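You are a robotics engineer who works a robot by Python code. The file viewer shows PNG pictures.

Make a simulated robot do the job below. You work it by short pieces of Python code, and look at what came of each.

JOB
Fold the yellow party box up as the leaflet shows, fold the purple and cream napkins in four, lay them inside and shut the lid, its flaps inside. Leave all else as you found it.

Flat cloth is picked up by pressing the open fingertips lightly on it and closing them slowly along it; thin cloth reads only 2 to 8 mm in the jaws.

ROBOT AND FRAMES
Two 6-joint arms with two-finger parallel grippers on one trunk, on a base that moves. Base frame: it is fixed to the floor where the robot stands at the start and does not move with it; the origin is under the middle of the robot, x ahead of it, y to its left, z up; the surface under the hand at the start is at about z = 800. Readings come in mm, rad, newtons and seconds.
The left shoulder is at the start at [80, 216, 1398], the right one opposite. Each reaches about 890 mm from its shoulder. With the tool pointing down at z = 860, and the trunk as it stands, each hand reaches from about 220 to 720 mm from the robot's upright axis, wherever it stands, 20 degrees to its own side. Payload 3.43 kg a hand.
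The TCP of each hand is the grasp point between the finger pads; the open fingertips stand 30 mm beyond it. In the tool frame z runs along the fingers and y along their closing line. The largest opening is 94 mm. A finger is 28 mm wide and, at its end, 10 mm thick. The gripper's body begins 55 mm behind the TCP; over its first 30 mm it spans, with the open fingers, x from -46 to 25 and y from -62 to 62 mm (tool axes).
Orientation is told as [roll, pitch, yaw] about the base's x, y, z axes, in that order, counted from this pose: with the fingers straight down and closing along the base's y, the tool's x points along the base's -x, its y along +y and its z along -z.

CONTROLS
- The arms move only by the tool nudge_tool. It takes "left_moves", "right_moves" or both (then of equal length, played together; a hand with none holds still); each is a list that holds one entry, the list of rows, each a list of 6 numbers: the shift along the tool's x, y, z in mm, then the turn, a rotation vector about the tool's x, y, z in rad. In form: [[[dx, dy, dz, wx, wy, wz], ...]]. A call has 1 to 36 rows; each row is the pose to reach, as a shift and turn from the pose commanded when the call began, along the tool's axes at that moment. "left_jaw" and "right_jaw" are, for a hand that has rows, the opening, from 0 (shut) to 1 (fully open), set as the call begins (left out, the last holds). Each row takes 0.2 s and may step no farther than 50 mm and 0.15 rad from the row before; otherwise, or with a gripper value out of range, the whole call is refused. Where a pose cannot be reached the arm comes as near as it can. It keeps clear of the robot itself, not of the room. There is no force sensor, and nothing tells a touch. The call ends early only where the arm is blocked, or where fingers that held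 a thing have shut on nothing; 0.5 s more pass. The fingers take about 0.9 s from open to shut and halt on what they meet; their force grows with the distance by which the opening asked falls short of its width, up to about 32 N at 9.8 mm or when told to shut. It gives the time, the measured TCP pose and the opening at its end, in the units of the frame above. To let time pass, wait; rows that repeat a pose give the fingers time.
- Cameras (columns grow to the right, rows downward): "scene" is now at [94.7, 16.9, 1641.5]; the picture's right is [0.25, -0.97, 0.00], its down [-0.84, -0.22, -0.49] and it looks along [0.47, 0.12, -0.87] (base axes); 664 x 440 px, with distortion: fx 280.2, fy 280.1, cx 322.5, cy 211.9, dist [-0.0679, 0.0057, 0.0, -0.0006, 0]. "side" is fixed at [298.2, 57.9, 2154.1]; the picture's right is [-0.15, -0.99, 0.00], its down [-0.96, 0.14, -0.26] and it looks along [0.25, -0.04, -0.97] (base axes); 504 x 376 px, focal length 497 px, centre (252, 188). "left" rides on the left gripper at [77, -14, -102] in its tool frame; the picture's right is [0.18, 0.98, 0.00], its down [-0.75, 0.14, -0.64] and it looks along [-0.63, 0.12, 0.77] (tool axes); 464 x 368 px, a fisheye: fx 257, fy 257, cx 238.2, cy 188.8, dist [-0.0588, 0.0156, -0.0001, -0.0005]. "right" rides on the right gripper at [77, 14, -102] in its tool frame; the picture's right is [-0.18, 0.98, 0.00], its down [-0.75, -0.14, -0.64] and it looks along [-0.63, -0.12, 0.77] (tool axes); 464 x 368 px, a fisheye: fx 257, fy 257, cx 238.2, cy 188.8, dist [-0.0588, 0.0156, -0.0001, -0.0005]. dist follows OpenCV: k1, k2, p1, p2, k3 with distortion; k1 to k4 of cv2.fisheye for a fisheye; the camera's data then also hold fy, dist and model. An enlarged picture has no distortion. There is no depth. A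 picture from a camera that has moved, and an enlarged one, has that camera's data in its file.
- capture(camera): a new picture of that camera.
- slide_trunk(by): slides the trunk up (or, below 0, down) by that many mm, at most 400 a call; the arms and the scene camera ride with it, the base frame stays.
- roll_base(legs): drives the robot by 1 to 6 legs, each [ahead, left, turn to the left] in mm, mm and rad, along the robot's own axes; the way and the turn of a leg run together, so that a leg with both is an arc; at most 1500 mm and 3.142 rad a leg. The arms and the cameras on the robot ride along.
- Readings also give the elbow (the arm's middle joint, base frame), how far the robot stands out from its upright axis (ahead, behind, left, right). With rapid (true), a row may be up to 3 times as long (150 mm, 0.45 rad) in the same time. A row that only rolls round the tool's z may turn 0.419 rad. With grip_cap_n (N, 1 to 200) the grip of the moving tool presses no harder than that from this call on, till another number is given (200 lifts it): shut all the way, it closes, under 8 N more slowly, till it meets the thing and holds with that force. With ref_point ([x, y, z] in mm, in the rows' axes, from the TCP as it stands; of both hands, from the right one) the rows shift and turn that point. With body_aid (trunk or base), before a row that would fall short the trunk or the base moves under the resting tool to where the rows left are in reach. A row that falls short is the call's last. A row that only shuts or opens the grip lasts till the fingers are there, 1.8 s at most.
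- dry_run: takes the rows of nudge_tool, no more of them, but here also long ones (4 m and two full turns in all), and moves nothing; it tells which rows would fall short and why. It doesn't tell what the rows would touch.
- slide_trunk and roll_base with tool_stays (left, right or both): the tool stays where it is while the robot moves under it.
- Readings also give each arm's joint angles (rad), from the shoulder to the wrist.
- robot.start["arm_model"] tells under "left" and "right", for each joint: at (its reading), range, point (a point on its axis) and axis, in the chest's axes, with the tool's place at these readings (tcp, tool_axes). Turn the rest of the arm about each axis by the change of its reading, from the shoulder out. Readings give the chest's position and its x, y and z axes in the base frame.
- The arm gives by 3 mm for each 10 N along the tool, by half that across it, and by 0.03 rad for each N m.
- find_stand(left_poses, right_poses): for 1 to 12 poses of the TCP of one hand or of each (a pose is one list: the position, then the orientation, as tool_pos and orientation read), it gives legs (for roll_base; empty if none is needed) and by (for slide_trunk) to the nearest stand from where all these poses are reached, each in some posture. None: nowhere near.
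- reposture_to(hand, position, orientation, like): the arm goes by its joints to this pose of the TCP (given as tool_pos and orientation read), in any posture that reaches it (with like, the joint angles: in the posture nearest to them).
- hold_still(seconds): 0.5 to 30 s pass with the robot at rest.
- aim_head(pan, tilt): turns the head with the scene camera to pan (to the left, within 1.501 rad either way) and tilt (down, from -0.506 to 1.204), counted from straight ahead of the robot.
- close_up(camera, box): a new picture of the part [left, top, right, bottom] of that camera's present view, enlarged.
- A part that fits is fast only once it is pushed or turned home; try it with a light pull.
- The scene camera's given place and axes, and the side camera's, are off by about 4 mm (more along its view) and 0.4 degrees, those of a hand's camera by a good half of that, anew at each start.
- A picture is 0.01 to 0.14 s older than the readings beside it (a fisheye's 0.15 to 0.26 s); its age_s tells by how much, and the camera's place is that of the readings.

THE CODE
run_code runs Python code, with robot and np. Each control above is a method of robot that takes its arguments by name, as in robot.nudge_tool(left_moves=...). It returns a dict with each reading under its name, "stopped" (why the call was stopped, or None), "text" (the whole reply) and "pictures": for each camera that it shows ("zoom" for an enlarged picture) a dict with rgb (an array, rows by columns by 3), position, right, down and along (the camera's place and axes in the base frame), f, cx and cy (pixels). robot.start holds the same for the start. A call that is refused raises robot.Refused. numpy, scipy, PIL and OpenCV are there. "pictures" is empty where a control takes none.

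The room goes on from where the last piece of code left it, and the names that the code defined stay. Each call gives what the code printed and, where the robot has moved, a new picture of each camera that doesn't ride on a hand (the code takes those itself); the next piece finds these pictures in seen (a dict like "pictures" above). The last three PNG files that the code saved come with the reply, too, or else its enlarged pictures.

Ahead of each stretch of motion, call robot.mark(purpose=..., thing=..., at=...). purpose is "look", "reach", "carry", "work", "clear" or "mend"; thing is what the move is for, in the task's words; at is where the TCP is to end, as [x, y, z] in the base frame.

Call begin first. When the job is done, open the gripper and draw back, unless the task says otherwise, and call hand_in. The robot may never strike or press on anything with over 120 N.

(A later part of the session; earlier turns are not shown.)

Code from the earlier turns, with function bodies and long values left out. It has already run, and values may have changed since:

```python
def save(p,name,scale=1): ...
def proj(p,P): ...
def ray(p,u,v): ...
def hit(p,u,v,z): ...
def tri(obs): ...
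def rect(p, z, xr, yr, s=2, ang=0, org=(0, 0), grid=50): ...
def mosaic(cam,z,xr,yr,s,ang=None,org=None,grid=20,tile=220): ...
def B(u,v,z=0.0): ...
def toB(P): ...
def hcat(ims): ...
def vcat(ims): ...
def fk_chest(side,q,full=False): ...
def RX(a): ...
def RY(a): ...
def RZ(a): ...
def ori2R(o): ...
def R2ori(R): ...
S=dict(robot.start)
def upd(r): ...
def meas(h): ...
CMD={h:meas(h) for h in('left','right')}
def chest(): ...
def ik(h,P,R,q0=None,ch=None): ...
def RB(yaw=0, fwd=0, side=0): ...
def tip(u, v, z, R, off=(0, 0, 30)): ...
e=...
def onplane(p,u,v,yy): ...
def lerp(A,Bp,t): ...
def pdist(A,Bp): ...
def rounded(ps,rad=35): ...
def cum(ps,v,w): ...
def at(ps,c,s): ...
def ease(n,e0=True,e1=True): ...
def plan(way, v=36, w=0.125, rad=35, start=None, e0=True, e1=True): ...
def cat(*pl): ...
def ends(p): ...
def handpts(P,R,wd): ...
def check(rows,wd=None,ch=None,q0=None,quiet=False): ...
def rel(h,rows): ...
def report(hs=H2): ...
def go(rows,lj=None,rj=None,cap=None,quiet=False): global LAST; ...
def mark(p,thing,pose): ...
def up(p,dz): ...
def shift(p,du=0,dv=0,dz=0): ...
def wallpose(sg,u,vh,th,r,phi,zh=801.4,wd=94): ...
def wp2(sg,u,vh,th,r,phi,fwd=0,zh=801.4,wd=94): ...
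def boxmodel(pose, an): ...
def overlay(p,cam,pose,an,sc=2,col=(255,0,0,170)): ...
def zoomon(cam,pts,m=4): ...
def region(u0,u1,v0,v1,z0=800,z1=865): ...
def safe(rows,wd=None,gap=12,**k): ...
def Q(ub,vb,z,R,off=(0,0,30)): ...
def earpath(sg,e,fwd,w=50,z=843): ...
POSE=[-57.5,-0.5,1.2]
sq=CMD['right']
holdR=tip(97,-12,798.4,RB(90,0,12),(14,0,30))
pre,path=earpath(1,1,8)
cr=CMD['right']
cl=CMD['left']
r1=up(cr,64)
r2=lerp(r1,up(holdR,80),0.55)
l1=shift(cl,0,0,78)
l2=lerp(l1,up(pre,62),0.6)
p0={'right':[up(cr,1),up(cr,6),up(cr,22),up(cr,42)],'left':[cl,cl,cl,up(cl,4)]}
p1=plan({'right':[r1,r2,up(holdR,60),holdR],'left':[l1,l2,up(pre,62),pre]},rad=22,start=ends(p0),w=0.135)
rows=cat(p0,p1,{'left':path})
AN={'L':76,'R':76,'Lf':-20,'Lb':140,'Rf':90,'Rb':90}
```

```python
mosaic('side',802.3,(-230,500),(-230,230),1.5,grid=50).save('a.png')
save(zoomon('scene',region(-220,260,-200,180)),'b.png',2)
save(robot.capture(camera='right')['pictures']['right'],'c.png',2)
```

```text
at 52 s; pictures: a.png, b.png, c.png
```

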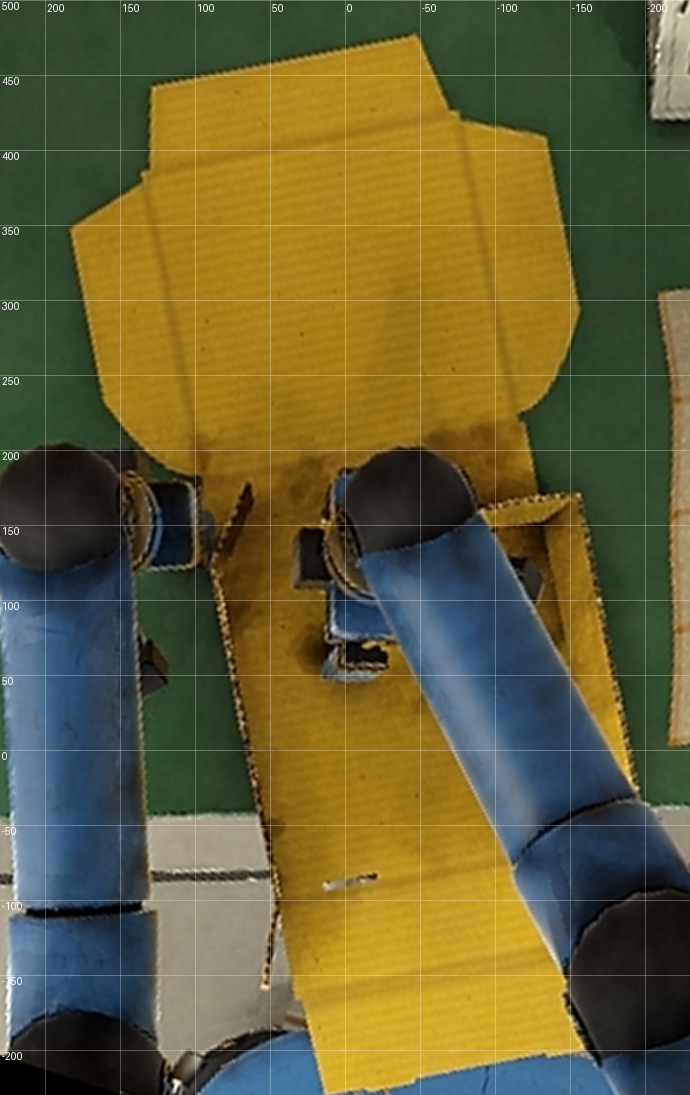

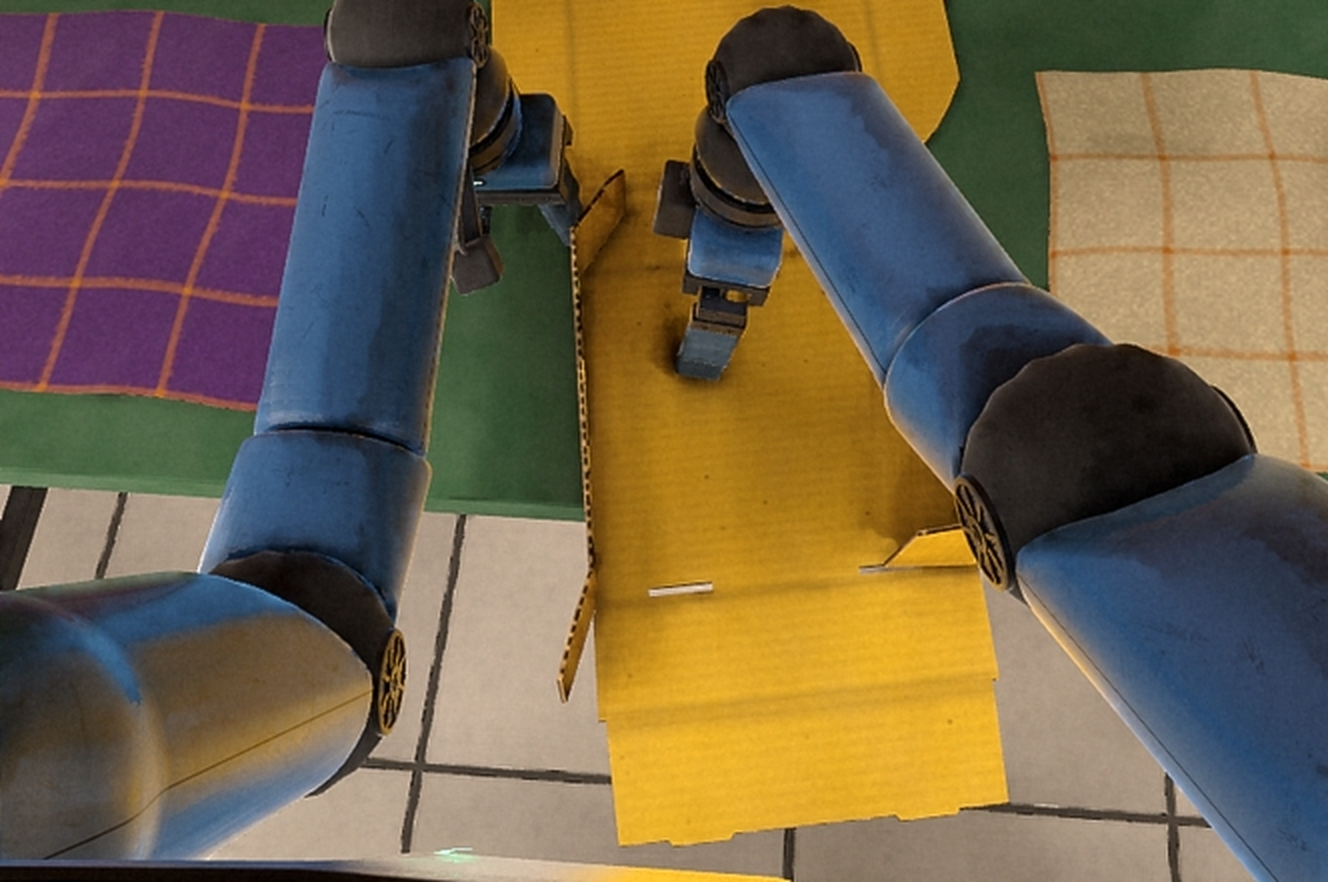

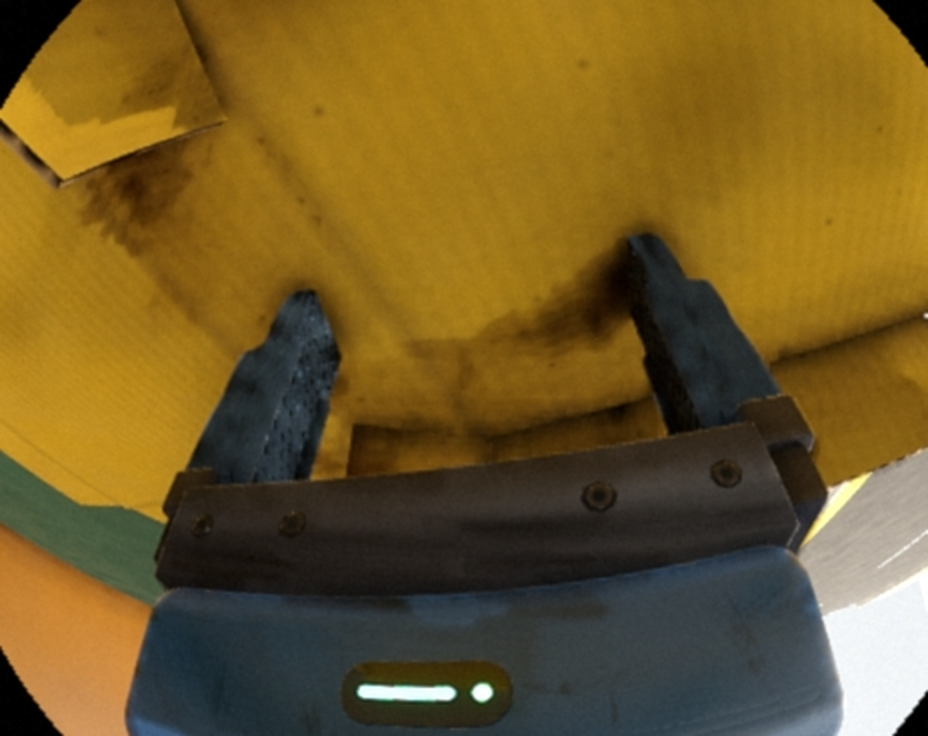

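```python
POSE=[-83,-63.3,11.0]
def earpath(sg,e,fwd,w=50,z=844):
    uh=218.5 if e>0 else 1.5;off=(0,-sg*(w/2+5),12);out=[]
    def P(a,n,o=10,tl=13):return Q(uh+e*a,sg*(111.5+o-n),z,RB(0,fwd,-sg*tl),off)
    pre=P(38,-40)
    for al in(-20,5,30,52,74,95,115,133):
        t=np.radians(al);h=14*abs(np.sin(t))+(5 if al>60 else 9)*abs(np.cos(t))+1;r=39 if al<100 else 37
        out.append(P(r*np.cos(t)+h*np.sin(t),r*np.sin(t)-h*np.cos(t),np.interp(al,[0,130],[9,6]),np.interp(al,[50,130],[13,7])))
    out.append(P(-24,w/2+5+6,5,6));out.append(P(-33,w/2+5+1.5,4.5,6))
    return pre,out
pre,path=earpath(1,1,8)
holdR=Q(155,-14,797.4,RB(90,0,12),(14,0,30))
cr=CMD['right'];cl=CMD['left']
p0={'left':[shift(cl,2,10,0),shift(cl,8,24,0)]}
p1=plan({'left':[pre],'right':[up(cr,16),up(holdR,17),holdR]},v=16,w=0.08,rad=8,start=ends(p0))
rows=cat(p0,p1)
safe(rows);safe(cat(rows,{'left':path}))
mark('mend','yellow party box, left back ear',pre)
go(rows)
AN={'L':76,'R':76,'Lf':-20,'Lb':0,'Rf':90,'Rb':90}
overlay(zoomon('side',region(-200,260,-200,180)),'side',POSE,AN).save('c.png')
overlay(robot.capture(camera='left')['pictures']['left'],'left',POSE,AN,2).save('b.png')
```

```text
rows 9 hand gap 45@0 arm gap 98@0 {'right': ('err 0.0 margin 0.43 dq 0.14 zmin 797', [-0.58, 0.59, 0.0, 0.82, 0.21, -1.37, -1.39]), 'left': ('err 0.0 margin 0.46 dq 0.03 zmin 810', [0.36, 0.26, 0.0, 1.4, 0.23, -1.51, 0.01])}
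rows 19 hand gap 32@17 arm gap 84@17 {'right': ('err 0.0 margin 0.43 dq 0.14 zmin 797', [-0.58, 0.59, 0.0, 0.82, 0.21, -1.37, -1.39]), 'left': ('err 0.0 margin 0.44 dq 0.05 zmin 810', [0.1, 0.09, 0.0, 1.64, 0.06, -1.57, 0.27])}
t 54.7
  right TCP(box) [ 71.  -39.6 834.9] off cmd [0.6 0.6 5.2] rot [ 0.    -0.002 -0.003] w 94.0
  left TCP(box) [130.2 175.2 849.4] off cmd [-0.1  0.1  0.6] rot [ 0.003  0.003 -0.002] w 49.8
at 55 s; pictures: scene, side, c.png, b.png
```

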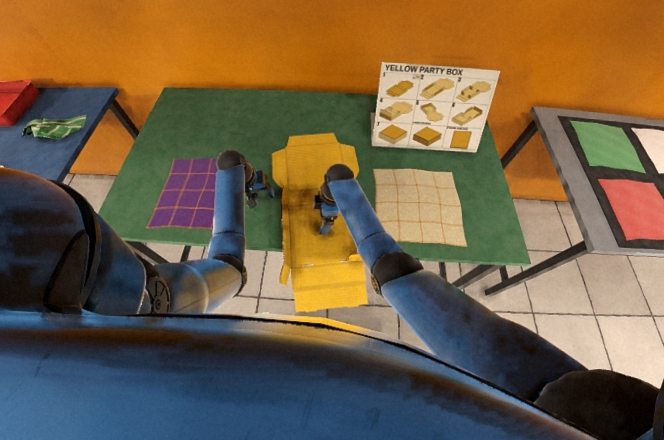

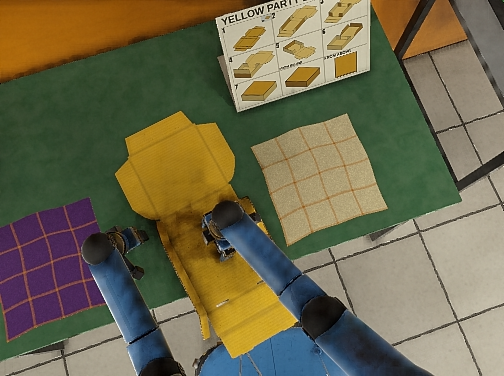

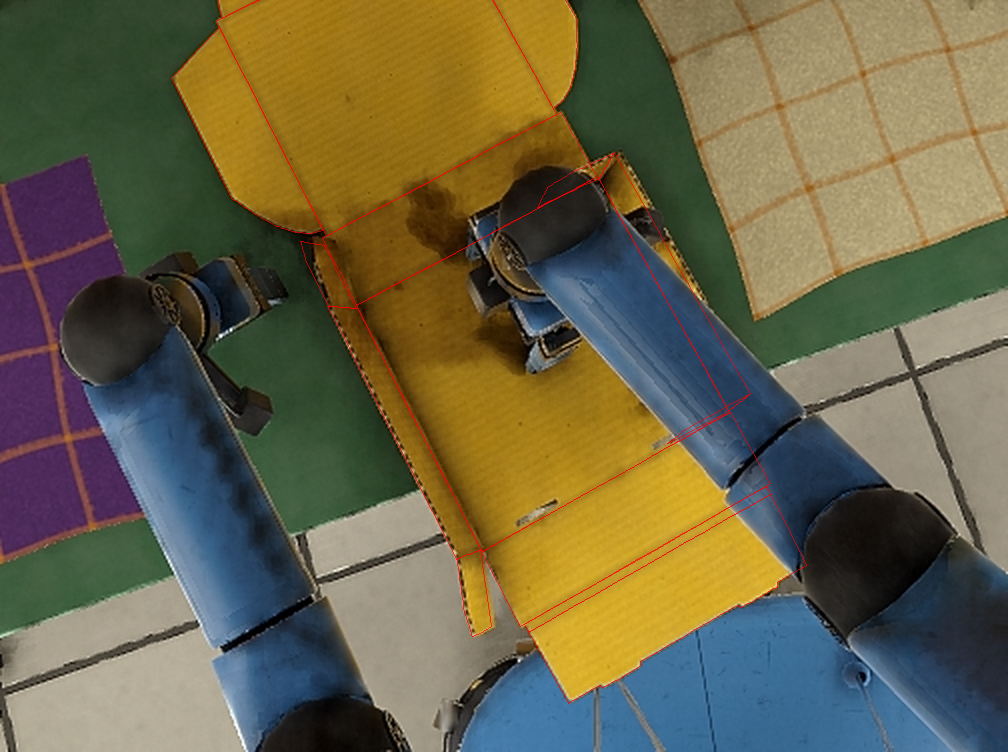

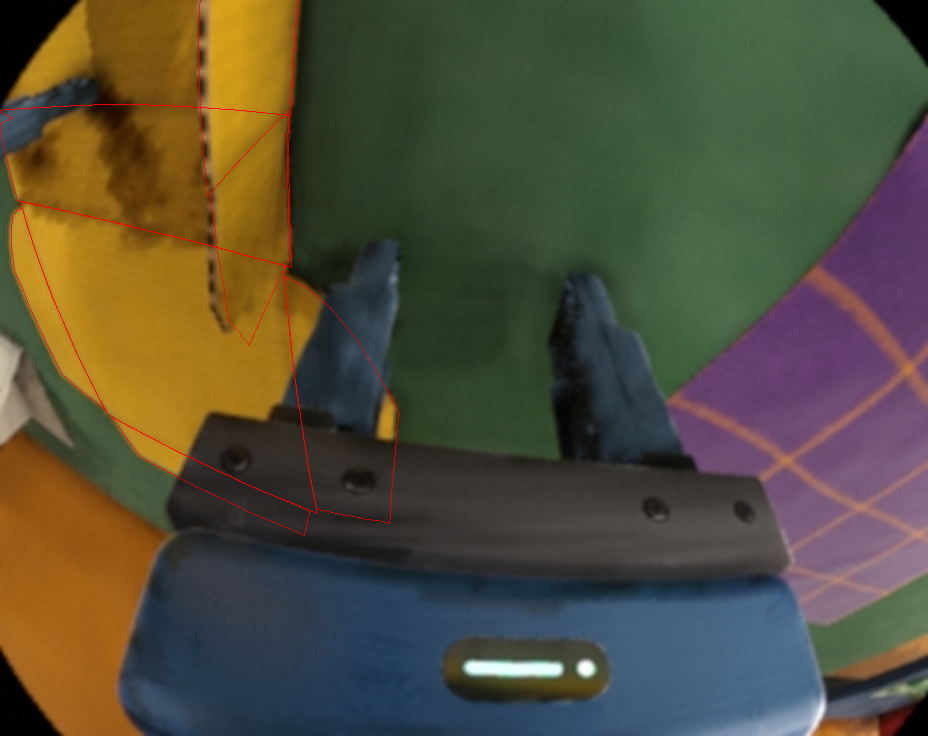

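```python
mark('work','yellow party box, left back ear',path[-1])
mid=lerp(path[0],path[1],0.5)
go({'left':[path[0],mid,path[1],lerp(path[1],path[2],.6),lerp(path[2],path[3],.3),path[3],path[4]]});report(['right'])
AN['Lb']=74
overlay(zoomon('side',region(-200,260,-200,180)),'side',POSE,AN).save('c.png')
overlay(robot.capture(camera='left')['pictures']['left'],'left',POSE,AN,2).save('b.png')
```

```text
t 56.6
  left TCP(box) [134.6 101.2 850.6] off cmd [1.6 2.9 0.8] rot [ 0.004 -0.003  0.003] w 48.5
  right TCP(box) [ 71.5 -40.3 834.9] off cmd [ 1.1 -0.2  5.2] rot [-0.004 -0.004 -0.005] w 94.0
at 57 s; pictures: scene, side, c.png, b.png
```

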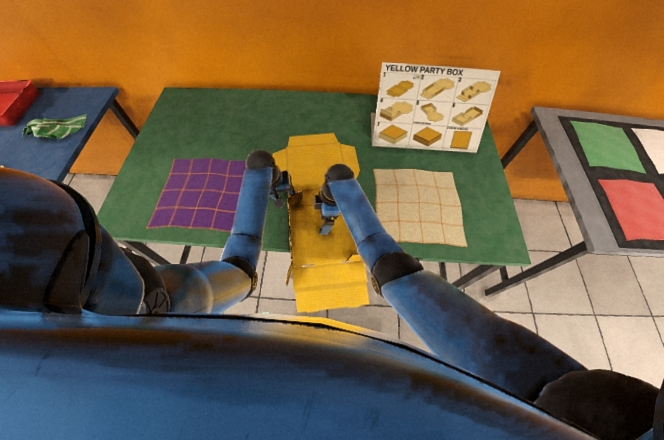

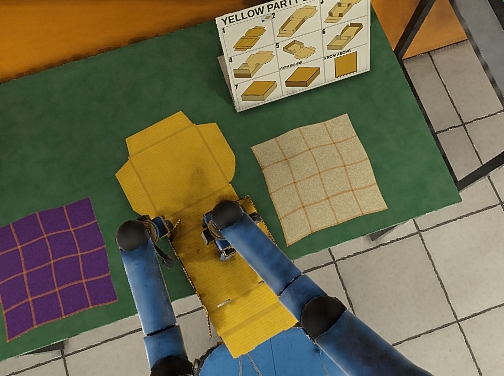

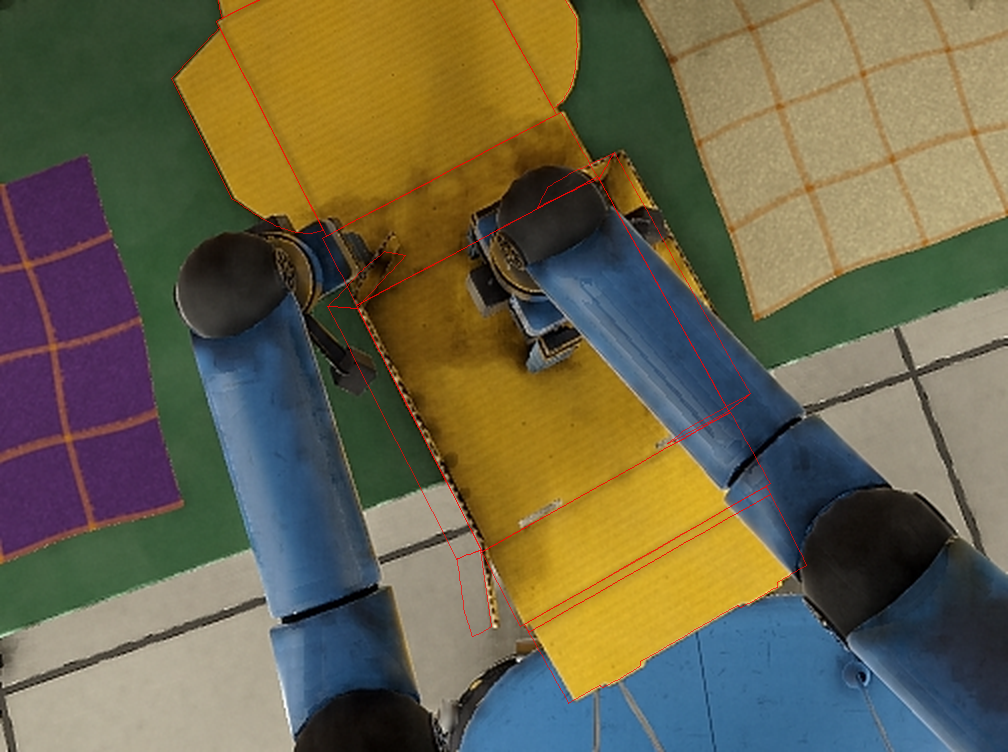

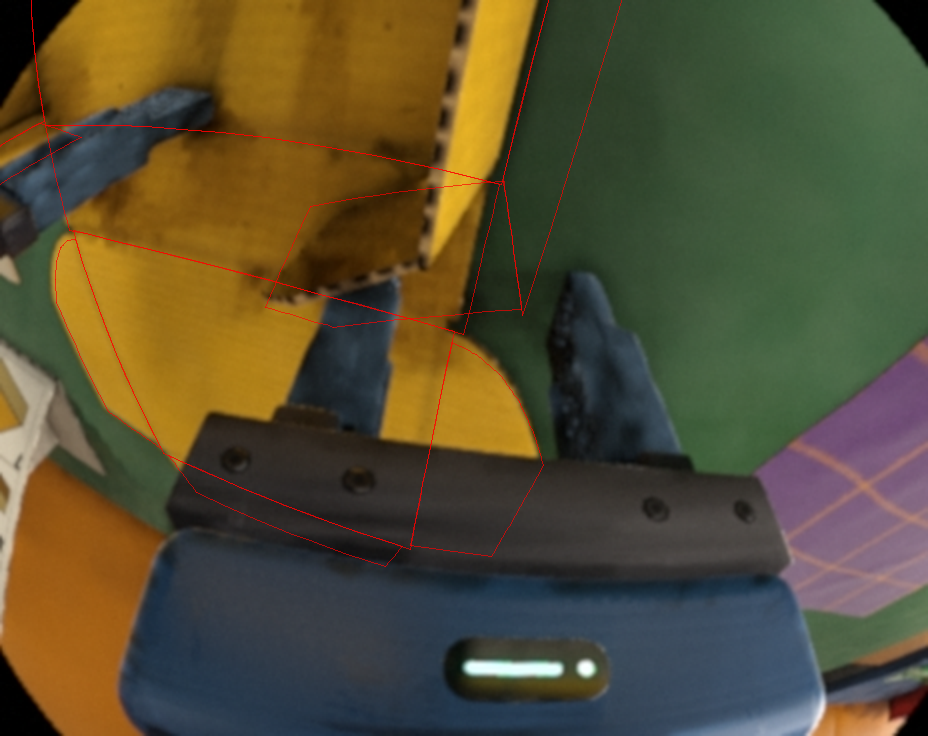

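```python
POSE=[-83.3,-64.6,11.0]
def earpath2(sg,e,w=56,z=826,pit=8,tl=10,a0=15):
    uh=218.5 if e>0 else 1.5;R=RB(0,-e*pit,-sg*tl);out=[]
    def P(al,r,pad,o=6):
        t=np.radians(al);return Q(uh+e*r*np.cos(t),sg*(111.5+o-r*np.sin(t)),z,R,(e*14,-sg*(w/2+(0 if pad else 10)),30))
    for al,r in((-45,48),(-25,44),(-5,44),(12,45),(28,47),(43,48),(58,48),(73,47),(88,46)):
        if al>=a0:out.append(P(al,r,False))
    for al,r in((104,37),(120,38),(134,42),(143,48)):out.append(P(al,r,True,5))
    out.append(Q(uh-e*32,sg*(111.5+2.5),z-1,RB(0,-e*pit*0.5,-sg*6),(0,0,30)))
    return out
path=earpath2(1,1,a0=20)
cl=CMD['left']
p1=plan({'left':[shift(cl,22,22,0),path[0]]},v=13,w=0.09,rad=8,e1=False)
rows=cat(p1,{'left':path[1:5]})
safe(rows,{'left':56,'right':94});safe(cat(rows,{'left':path[5:]}),{'left':56,'right':94})
mark('mend','yellow party box, left back ear',path[-1])
go(rows,lj=56);report(['right'])
AN['Lb']=88
overlay(robot.capture(camera='left')['pictures']['left'],'left',POSE,AN,2).save('b.png')
```

```text
rows 10 hand gap 38@9 arm gap 107@9 {'left': ('err 0.0 margin 0.32 dq 0.13 zmin 809', [0.18, 0.41, 0.0, 1.18, 0.2, -1.69, 0.18])}
rows 15 hand gap 37@14 arm gap 90@14 {'left': ('err 0.0 margin 0.25 dq 0.13 zmin 809', [0.13, 0.22, 0.0, 1.48, 0.12, -1.75, 0.25])}
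t 59.2
  left TCP(box) [128.2  92.5 847.5] off cmd [-0.6  0.   0.8] rot [-0.002 -0.005  0.003] w 55.7
  right TCP(box) [ 71.6 -40.7 834.9] off cmd [ 1.2 -0.5  5.2] rot [-0.003 -0.003 -0.005] w 94.0
at 59 s; pictures: scene, side, b.png
```

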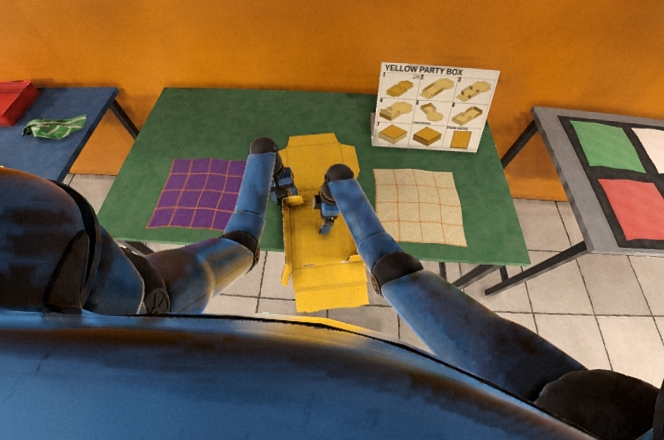

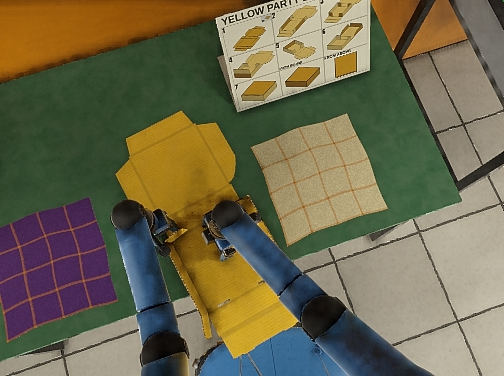

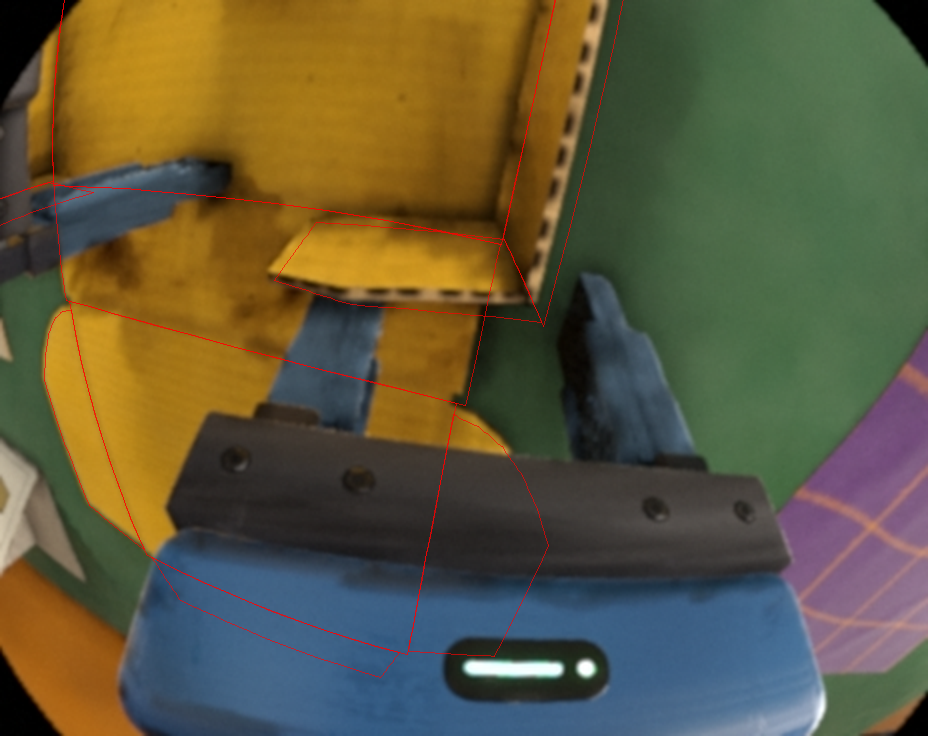

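```python
POSE=[-86,-64.6,11.3]
path=earpath2(1,1,a0=20)
go({'left':path[5:]})
sq=CMD['left'];go({'left':[sq]*3},lj=10)
AN['Lb']=160
overlay(zoomon('side',region(-200,460,-200,180)),'side',POSE,AN).save('c.png')
overlay(robot.capture(camera='left')['pictures']['left'],'left',POSE,AN,2).save('b.png')
path=earpath2(1,-1,a0=-50)
cl=CMD['left']
p0={'left':[cl,cl,up(cl,2),up(cl,12)]}
p1=plan({'left':[up(cl,62),up(path[0],64),path[0]]},rad=22,start=ends(p0),e0=False,e1=False)
rows=cat(p0,p1,{'left':path[1:7]})
safe(rows,{'left':56,'right':94});safe(cat(rows,{'left':path[7:]}),{'left':56,'right':94})
```

```text
t 60.7
  left TCP(box) [ 75.6  86.7 855.9] off cmd [-0.4 -0.5  1.1] rot [ 0.    -0.001 -0.002] w 55.7
t 62.3
  left TCP(box) [ 75.7  85.7 855.7] off cmd [-0.3 -1.5  0.9] rot [-0.008 -0.008  0.004] w 13.1
rows 20 hand gap 39@0 arm gap 70@4 {'left': ('err 0.0 margin 0.07 dq 0.15 zmin 809', [-0.16, -0.53, 0.0, 2.15, 0.08, -1.42, 0.53])}
rows 27 hand gap 39@0 arm gap 70@4 {'left': ('err 0.0 margin 0.07 dq 0.15 zmin 809', [-0.04, -0.28, 0.0, 2.02, 0.07, -1.64, 0.41])}
at 62 s; pictures: scene, side, c.png, b.png
```

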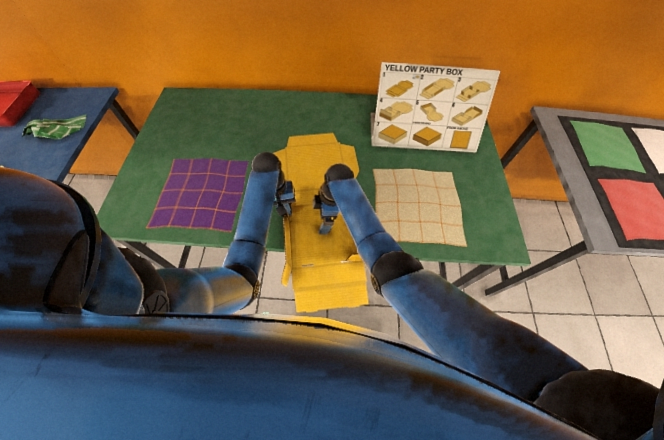

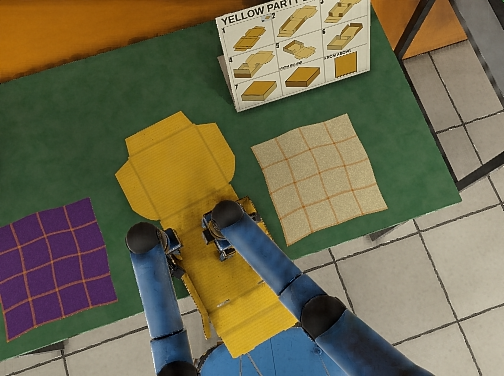

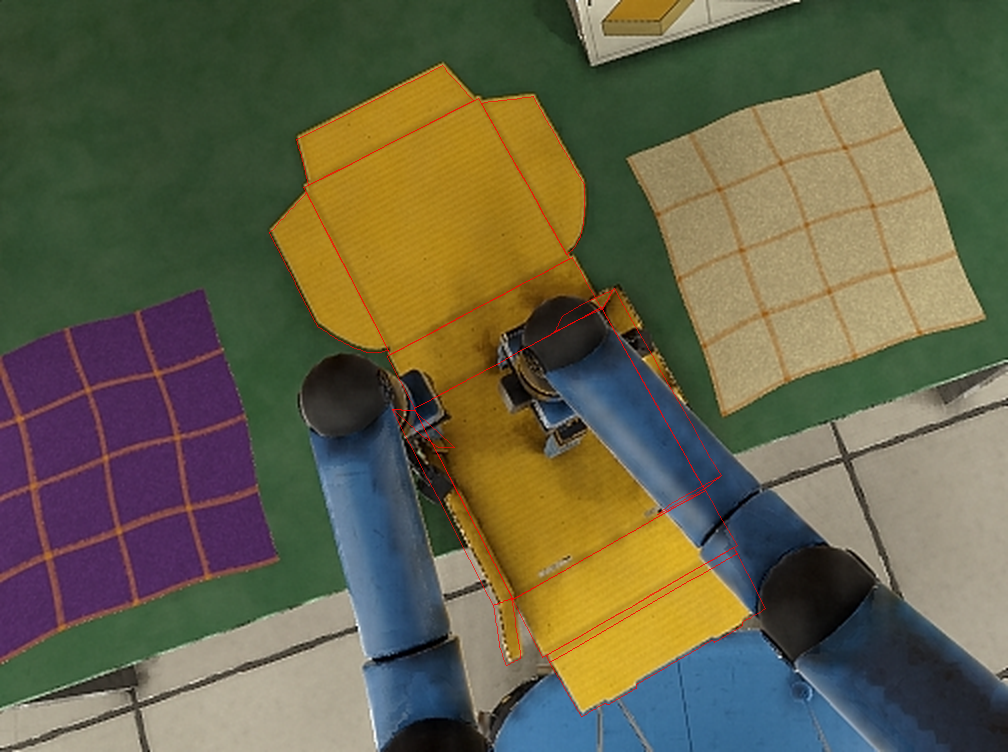

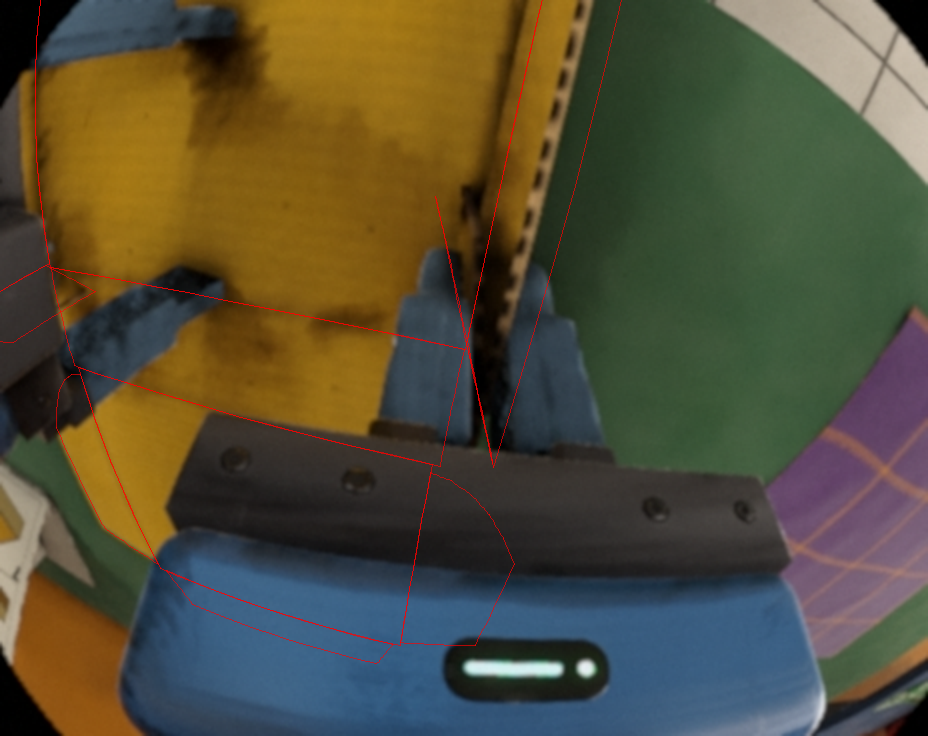

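```python
POSE=[-85,-65,11.1]
def dry(rows):
    n=len(next(iter(rows.values())));r=robot.dry_run(**{h+'_moves':[rel(h,rows[h][:36])] for h in rows});print('dry:',r['text']);return 'every row is in reach' in r['text']
path=earpath2(1,-1,a0=-50)
p1=plan({'left':[up(cl,62),up(path[0],64),path[0]]},rad=22,start=ends(p0),e0=False,e1=False)
rows=cat(p0,p1,{'left':path[1:9]})
safe(rows,{'left':56,'right':94})
if dry(rows):
    mark('work','yellow party box, left front ear',path[-1])
    go(rows,lj=56);report(['right'])
    AN.update(Lb=90,Lf=88)
    overlay(robot.capture(camera='left')['pictures']['left'],'left',POSE,AN,2).save('b.png')
```

```text
rows 22 hand gap 39@0 arm gap 70@4 {'left': ('err 0.0 margin 0.07 dq 0.15 zmin 809', [-0.12, -0.46, 0.0, 2.11, 0.09, -1.45, 0.49])}
dry: left hand would fall short: row 13, 14 (row 13: the arm would meet the robot's body; short by 25.0 mm and 0.017 rad; another posture of the arm reaches the last pose; with body_aid the robot looks for a place from which the rows are in reach)
at 62 s; pictures: scene, side
```

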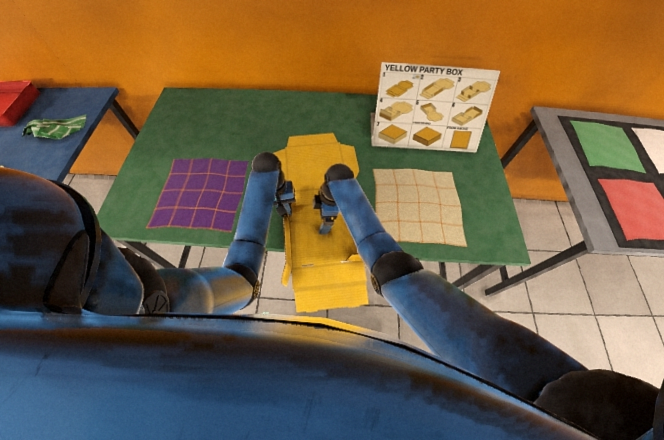

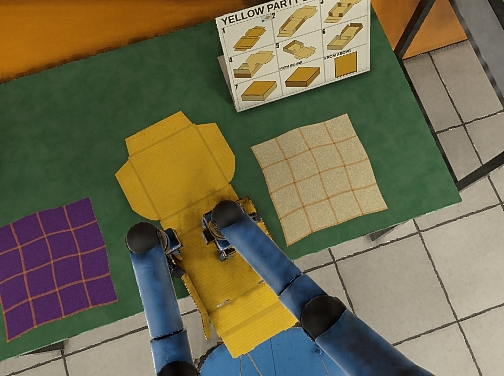

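```python
def carry(p,P0,P1):
    # move pose p rigidly with the box from POSE P0 to P1
    o0=B(P0[0],P0[1]);o1=B(P1[0],P1[1]);Rr=RZ(P1[2]-P0[2]);return (Rr@(p[0]-o0)+o1,Rr@p[1])
P0=list(POSE);P1=[-15,-38,6.0]
cl=CMD['left'];cr=CMD['right']
POSE=P1;hold_new=Q(150,-20,797.4,RB(90,0,18),(14,0,30));POSE=P0
p0={'left':[cl,cl],'right':[up(cr,8),up(cr,14)]}
p1=plan({'left':[carry(cl,P0,P1)],'right':[up(hold_new,14)]},v=14,start=ends(p0))
rows=cat(p0,p1,{'right':[up(hold_new,6),hold_new]})
q=safe(rows)
POSE=P1;path=earpath2(1,-1,a0=-50);POSE=P0
e=ends(rows);rows2=cat(plan({'left':[up(e['left'],62),up(path[0],64),path[0]]},rad=22,start=e),{'left':path[1:]})
ok=dry({'left':rows['left'][::3]+rows2['left']})
if ok:
    mark('mend','yellow party box, slide it back',e['left'])
    go(rows,lj=7);POSE=P1
    AN.update(Lb=165,L=84,Lf=-20)
    overlay(zoomon('side',region(-160,560,-200,180)),'side',POSE,AN).save('c.png')
```

```text
rows 12 hand gap 36@1 arm gap 94@1 {'right': ('err 12.5 margin 0.18 dq 0.22 zmin 797', [-0.51, 0.9, 0.0, 0.22, 0.35, -1.03, -1.49]), 'left': ('err 0.0 margin 0.26 dq 0.07 zmin 822', [0.16, 0.47, 0.0, 1.1, 0.11, -1.64, 0.12])}
Traceback (most recent call last):
  File "code39", line 11, in <module>
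    q=safe(rows)
  File "code24", line 10, in safe
    assert all(float(x)<1.5 for x in re.findall(r'err ([\d.]+)',s)),'reach'
           ~~~^^^^^^^^^^^^^^^^^^^^^^^^^^^^^^^^^^^^^^^^^^^^^^^^^^^^^
AssertionError: reach
at 62 s; pictures: none, as the robot has not moved
```

```python
P1=[-20,-42,6.0]
POSE=P1;hold_new=Q(143,-30,797.4,RB(90,0,18),(14,0,30));POSE=P0
p1=plan({'left':[carry(cl,P0,P1)],'right':[up(hold_new,14)]},v=14,start=ends(p0))
rows=cat(p0,p1,{'right':[up(hold_new,6),hold_new]})
q=safe(rows)
POSE=P1;path=earpath2(1,-1,a0=-50);POSE=P0
e=ends(rows);rows2=cat(plan({'left':[up(e['left'],62),up(path[0],64),path[0]]},rad=22,start=e),{'left':path[1:]})
ok=dry({'left':rows['left'][::3]+rows2['left']})
if ok:
    mark('mend','yellow party box, slide it back',e['left'])
    go(rows,lj=7);POSE=P1
    AN.update(Lb=165,L=84,Lf=-20)
    overlay(zoomon('side',region(-160,560,-200,180)),'side',POSE,AN).save('c.png')
```

```text
rows 12 hand gap 36@1 arm gap 94@1 {'right': ('err 2.7 margin 0.18 dq 0.22 zmin 797', [-0.49, 0.89, 0.0, 0.22, 0.35, -1.06, -1.51]), 'left': ('err 0.0 margin 0.26 dq 0.06 zmin 822', [0.15, 0.46, 0.0, 1.13, 0.11, -1.65, 0.13])}
Traceback (most recent call last):
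  File "code40", line 6, in <module>
    q=safe(rows)
  File "code24", line 10, in safe
    assert all(float(x)<1.5 for x in re.findall(r'err ([\d.]+)',s)),'reach'
           ~~~^^^^^^^^^^^^^^^^^^^^^^^^^^^^^^^^^^^^^^^^^^^^^^^^^^^^^
AssertionError: reach
at 62 s; pictures: none, as the robot has not moved
```

```python
P1=[-38,-38,5.0]
POSE=P1;hold_new=Q(135,-22,797.4,RB(90,0,16),(14,0,30));POSE=P0
p1=plan({'left':[carry(cl,P0,P1)],'right':[up(hold_new,14)]},v=12,start=ends(p0))
rows=cat(p0,p1,{'right':[up(hold_new,6),hold_new]})
q=safe(rows)
POSE=P1;path=earpath2(1,-1,a0=-50);POSE=P0
e=ends(rows);rows2=cat(plan({'left':[up(e['left'],62),up(path[0],64),path[0]]},rad=22,start=e),{'left':path[1:]})
ok=dry({'left':rows['left'][::3]+rows2['left']})
if ok:
    mark('mend','yellow party box, slide it back',e['left'])
    go(rows,lj=7);POSE=P1
    AN.update(Lb=165,L=84,Lf=-20)
    overlay(zoomon('side',region(-160,560,-200,180)),'side',POSE,AN).save('c.png')
```

```text
rows 12 hand gap 36@1 arm gap 94@1 {'right': ('err 0.0 margin 0.58 dq 0.05 zmin 797', [-0.53, 0.68, 0.0, 0.64, 0.28, -1.26, -1.37]), 'left': ('err 0.0 margin 0.26 dq 0.05 zmin 822', [0.15, 0.4, 0.0, 1.21, 0.11, -1.68, 0.11])}
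dry: left hand would fall short: row 14, 15, 16 (row 14: the arm would meet the robot's body; short by 16.0 mm and 0.0 rad; another posture of the arm reaches the last pose; with body_aid the robot looks for a place from which the rows are in reach)
at 62 s; pictures: scene, side
```

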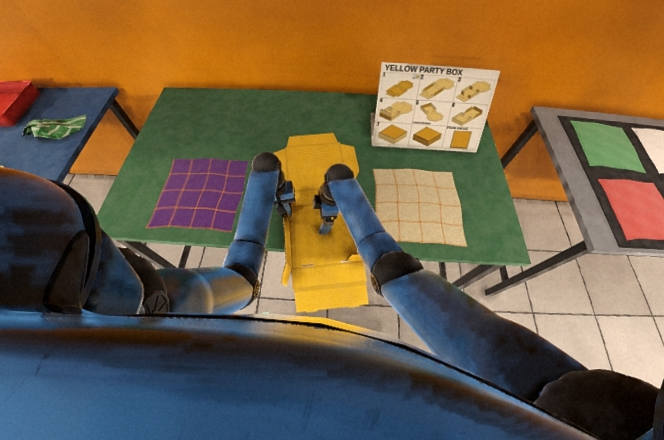

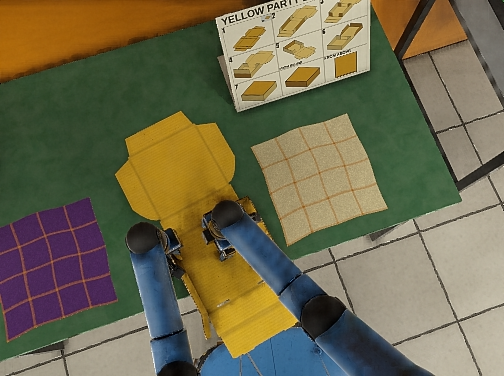

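```python
def qs(h,rows,q0=None,ch=None):
    q=q0 if q0 is not None else S[h+'_joint angles'];cp,cR=ch or chest();out=[]
    for p in rows:
        q,e,m=ik(h,*p,q0=q,ch=(cp,cR));out.append((q,fk_chest(h,q,True)[2][3],e))
    return out
rr=rows['left'][::3]+rows2['left']
for i,(q,el,e_) in enumerate(qs('left',rr)):
    if i>9:print(i+1,q.round(2),el.round(0))
for PP in([-38,-38,5],[-38,-55,5],[-85,-65,11.1]):
  for pit,tl,a0 in((8,10,-30),(2,8,-50),(0,6,-50)):
    POSE=PP;path=earpath2(1,-1,a0=a0,pit=pit,tl=tl);POSE=P0
    print(PP,pit,tl,a0,end=' ');dry({'left':[up(cl,62),up(path[0],60)]+path})
```

```text
11 [ 0.3  -0.14  0.    2.08  0.16 -1.86  0.02] [  66.  211. -364.]
12 [ 0.35 -0.25  0.    2.17  0.18 -1.83 -0.04] [  28.  197. -360.]
13 [ 0.42 -0.36  0.    2.23  0.2  -1.76 -0.11] [  -6.  177. -352.]
14 [ 0.43 -0.39  0.    2.16  0.2  -1.66 -0.14] [ -13.  172. -349.]
15 [ 0.43 -0.39  0.    2.1   0.2  -1.6  -0.15] [ -14.  172. -349.]
16 [ 0.43 -0.39  0.    2.07  0.2  -1.57 -0.16] [ -14.  172. -349.]
17 [ 0.37 -0.41  0.    2.08  0.19 -1.55 -0.09] [ -25.  176. -347.]
18 [ 0.3  -0.43  0.    2.09  0.18 -1.53 -0.03] [ -32.  181. -345.]
19 [ 0.23 -0.43  0.    2.09  0.17 -1.52  0.04] [ -34.  189. -345.]
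20 [ 0.17 -0.42  0.    2.09  0.16 -1.51  0.1 ] [ -33.  196. -346.]
21 [ 0.12 -0.4   0.    2.07  0.15 -1.51  0.15] [ -26.  203. -348.]
22 [ 0.09 -0.37  0.    2.05  0.15 -1.52  0.18] [ -16.  207. -351.]
23 [ 0.08 -0.33  0.    2.03  0.15 -1.53  0.19] [  -4.  209. -354.]
24 [ 0.09 -0.3   0.    2.    0.15 -1.54  0.19] [   9.  209. -357.]
25 [ 0.09 -0.27  0.    1.98  0.15 -1.55  0.18] [  19.  210. -359.]
26 [ 0.11 -0.24  0.    1.96  0.15 -1.56  0.17] [  29.  210. -360.]
27 [ 0.12 -0.22  0.    1.94  0.15 -1.56  0.15] [  38.  210. -362.]
28 [ 0.13 -0.19  0.    1.92  0.16 -1.57  0.15] [  47.  211. -363.]
29 [ 0.09 -0.12  0.    1.88  0.09 -1.68  0.18] [  74.  215. -364.]
[-38, -38, 5] 8 10 -30 dry: every row is in reach
[-38, -38, 5] 2 8 -50 dry: every row is in reach
[-38, -38, 5] 0 6 -50 dry: every row is in reach
[-38, -55, 5] 8 10 -30 dry: every row is in reach
[-38, -55, 5] 2 8 -50 dry: every row is in reach
[-38, -55, 5] 0 6 -50 dry: every row is in reach
[-85, -65, 11.1] 8 10 -30 dry: every row is in reach
[-85, -65, 11.1] 2 8 -50 dry: every row is in reach
[-85, -65, 11.1] 0 6 -50 dry: every row is in reach
at 62 s; pictures: scene, side
```

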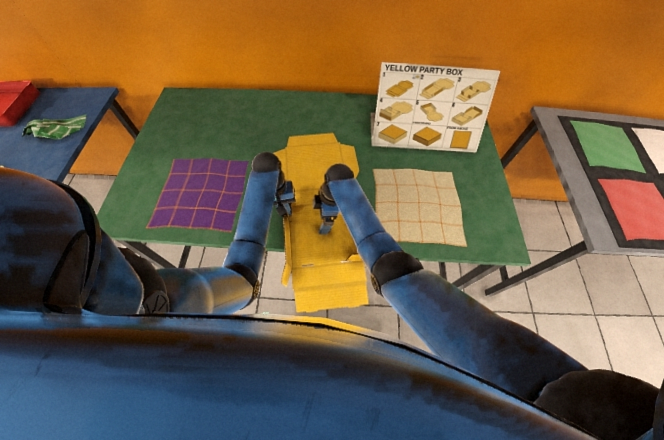

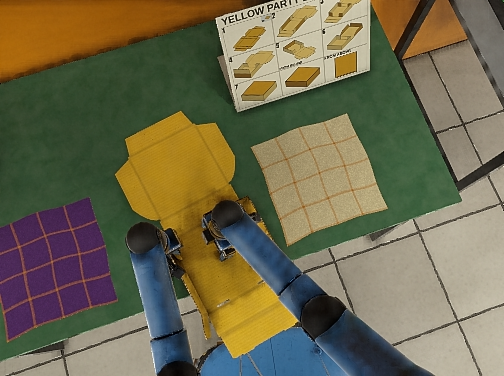

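```python
POSE=[-85,-65,11.1]
pa=earpath2(1,-1,a0=-50,pit=2,tl=8);pb=earpath2(1,-1,a0=-50,pit=8,tl=10)
path=[lerp(a,b,min(1,max(0,(i-1)/3))) for i,(a,b) in enumerate(zip(pa,pb))]
p0={'left':[cl,cl,up(cl,2),up(cl,12)]}
p1=plan({'left':[up(cl,62),up(path[0],64),path[0]]},rad=22,start=ends(p0),e0=False,e1=False)
rows=cat(p0,p1,{'left':path[1:9]})
safe(rows,{'left':56,'right':94})
if dry(cat(rows,{'left':path[9:]})):
    mark('work','yellow party box, left front ear',path[-1])
    go(rows,lj=56);report(['right'])
    AN.update(Lb=90,Lf=88,L=76)
    overlay(robot.capture(camera='left')['pictures']['left'],'left',POSE,AN,2).save('b.png')
```

```text
rows 22 hand gap 39@0 arm gap 70@4 {'left': ('err 0.0 margin 0.05 dq 0.14 zmin 809', [-0.12, -0.46, 0.0, 2.11, 0.09, -1.45, 0.49])}
dry: every row is in reach
t 67.8
  left TCP(box) [-124.9   43.7  846.7] off cmd [-0.2  0.6 -0. ] rot [ 0.002  0.003 -0.003] w 56.2
  right TCP(box) [ 71.8 -39.1 835. ] off cmd [1.4 1.1 5.3] rot [ 0.001 -0.004  0.001] w 93.7
at 68 s; pictures: scene, side, b.png
```

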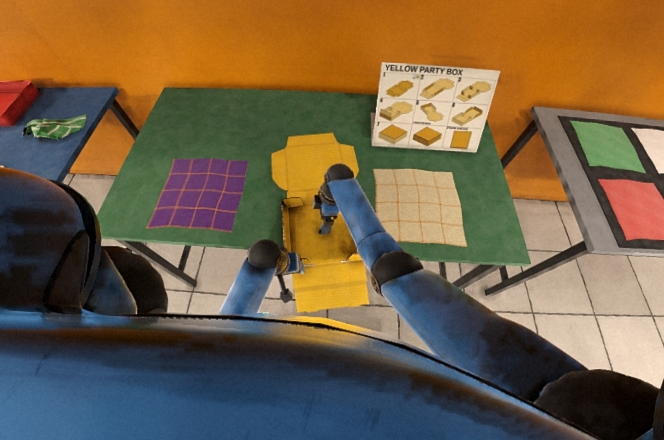

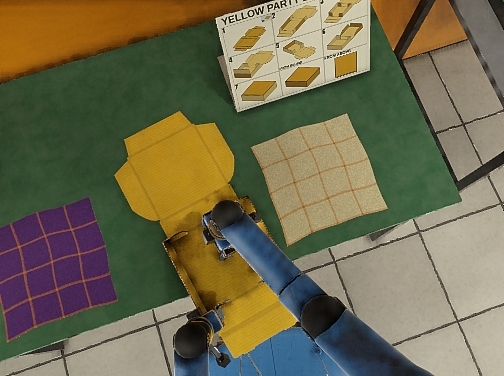

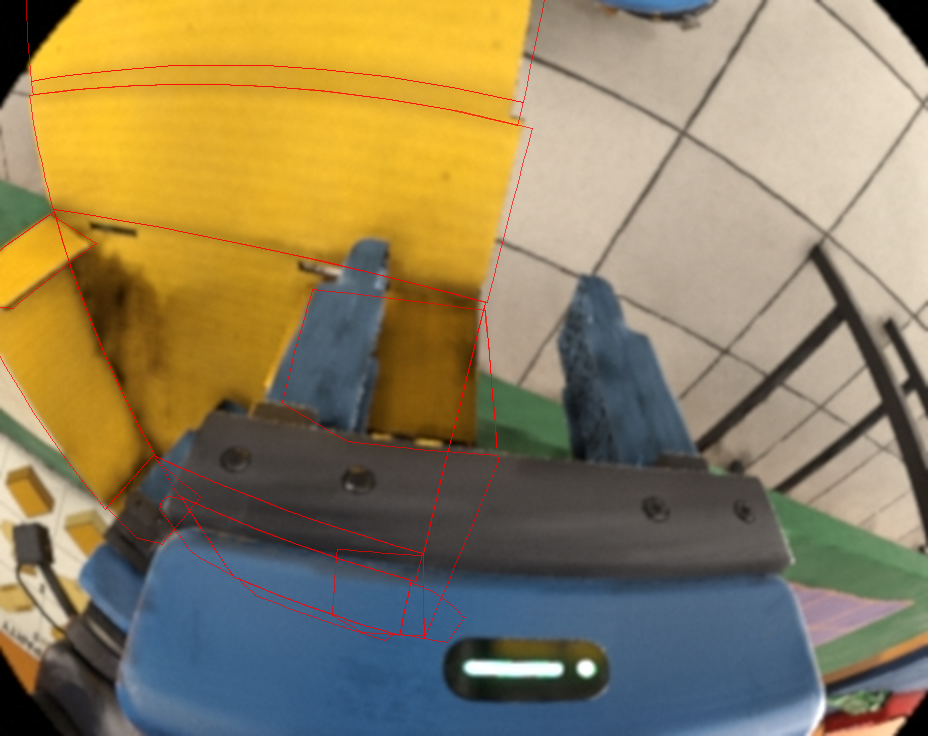

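```python
POSE=[-85,-67,11.4]
path=earpath2(1,-1,a0=-50,pit=8,tl=10)
go({'left':path[9:]})
sq=CMD['left'];go({'left':[sq]*3},lj=10)
AN.update(Lf=165,L=84)
overlay(zoomon('side',region(-220,480,-200,180)),'side',POSE,AN).save('c.png')
overlay(zoomon('scene',region(-240,200,-220,120)),'scene',POSE,AN).save('b.png')
```

```text
t 69.5
  left TCP(box) [-77.4  54.2 855.1] off cmd [-0.1  0.2  0.3] rot [ 0.    -0.001  0.002] w 56.4
t 70.9
  left TCP(box) [-77.   53.6 855. ] off cmd [ 0.3 -0.4  0.2] rot [-0.002 -0.003 -0.001] w 13.3
at 71 s; pictures: scene, side, c.png, b.png
```

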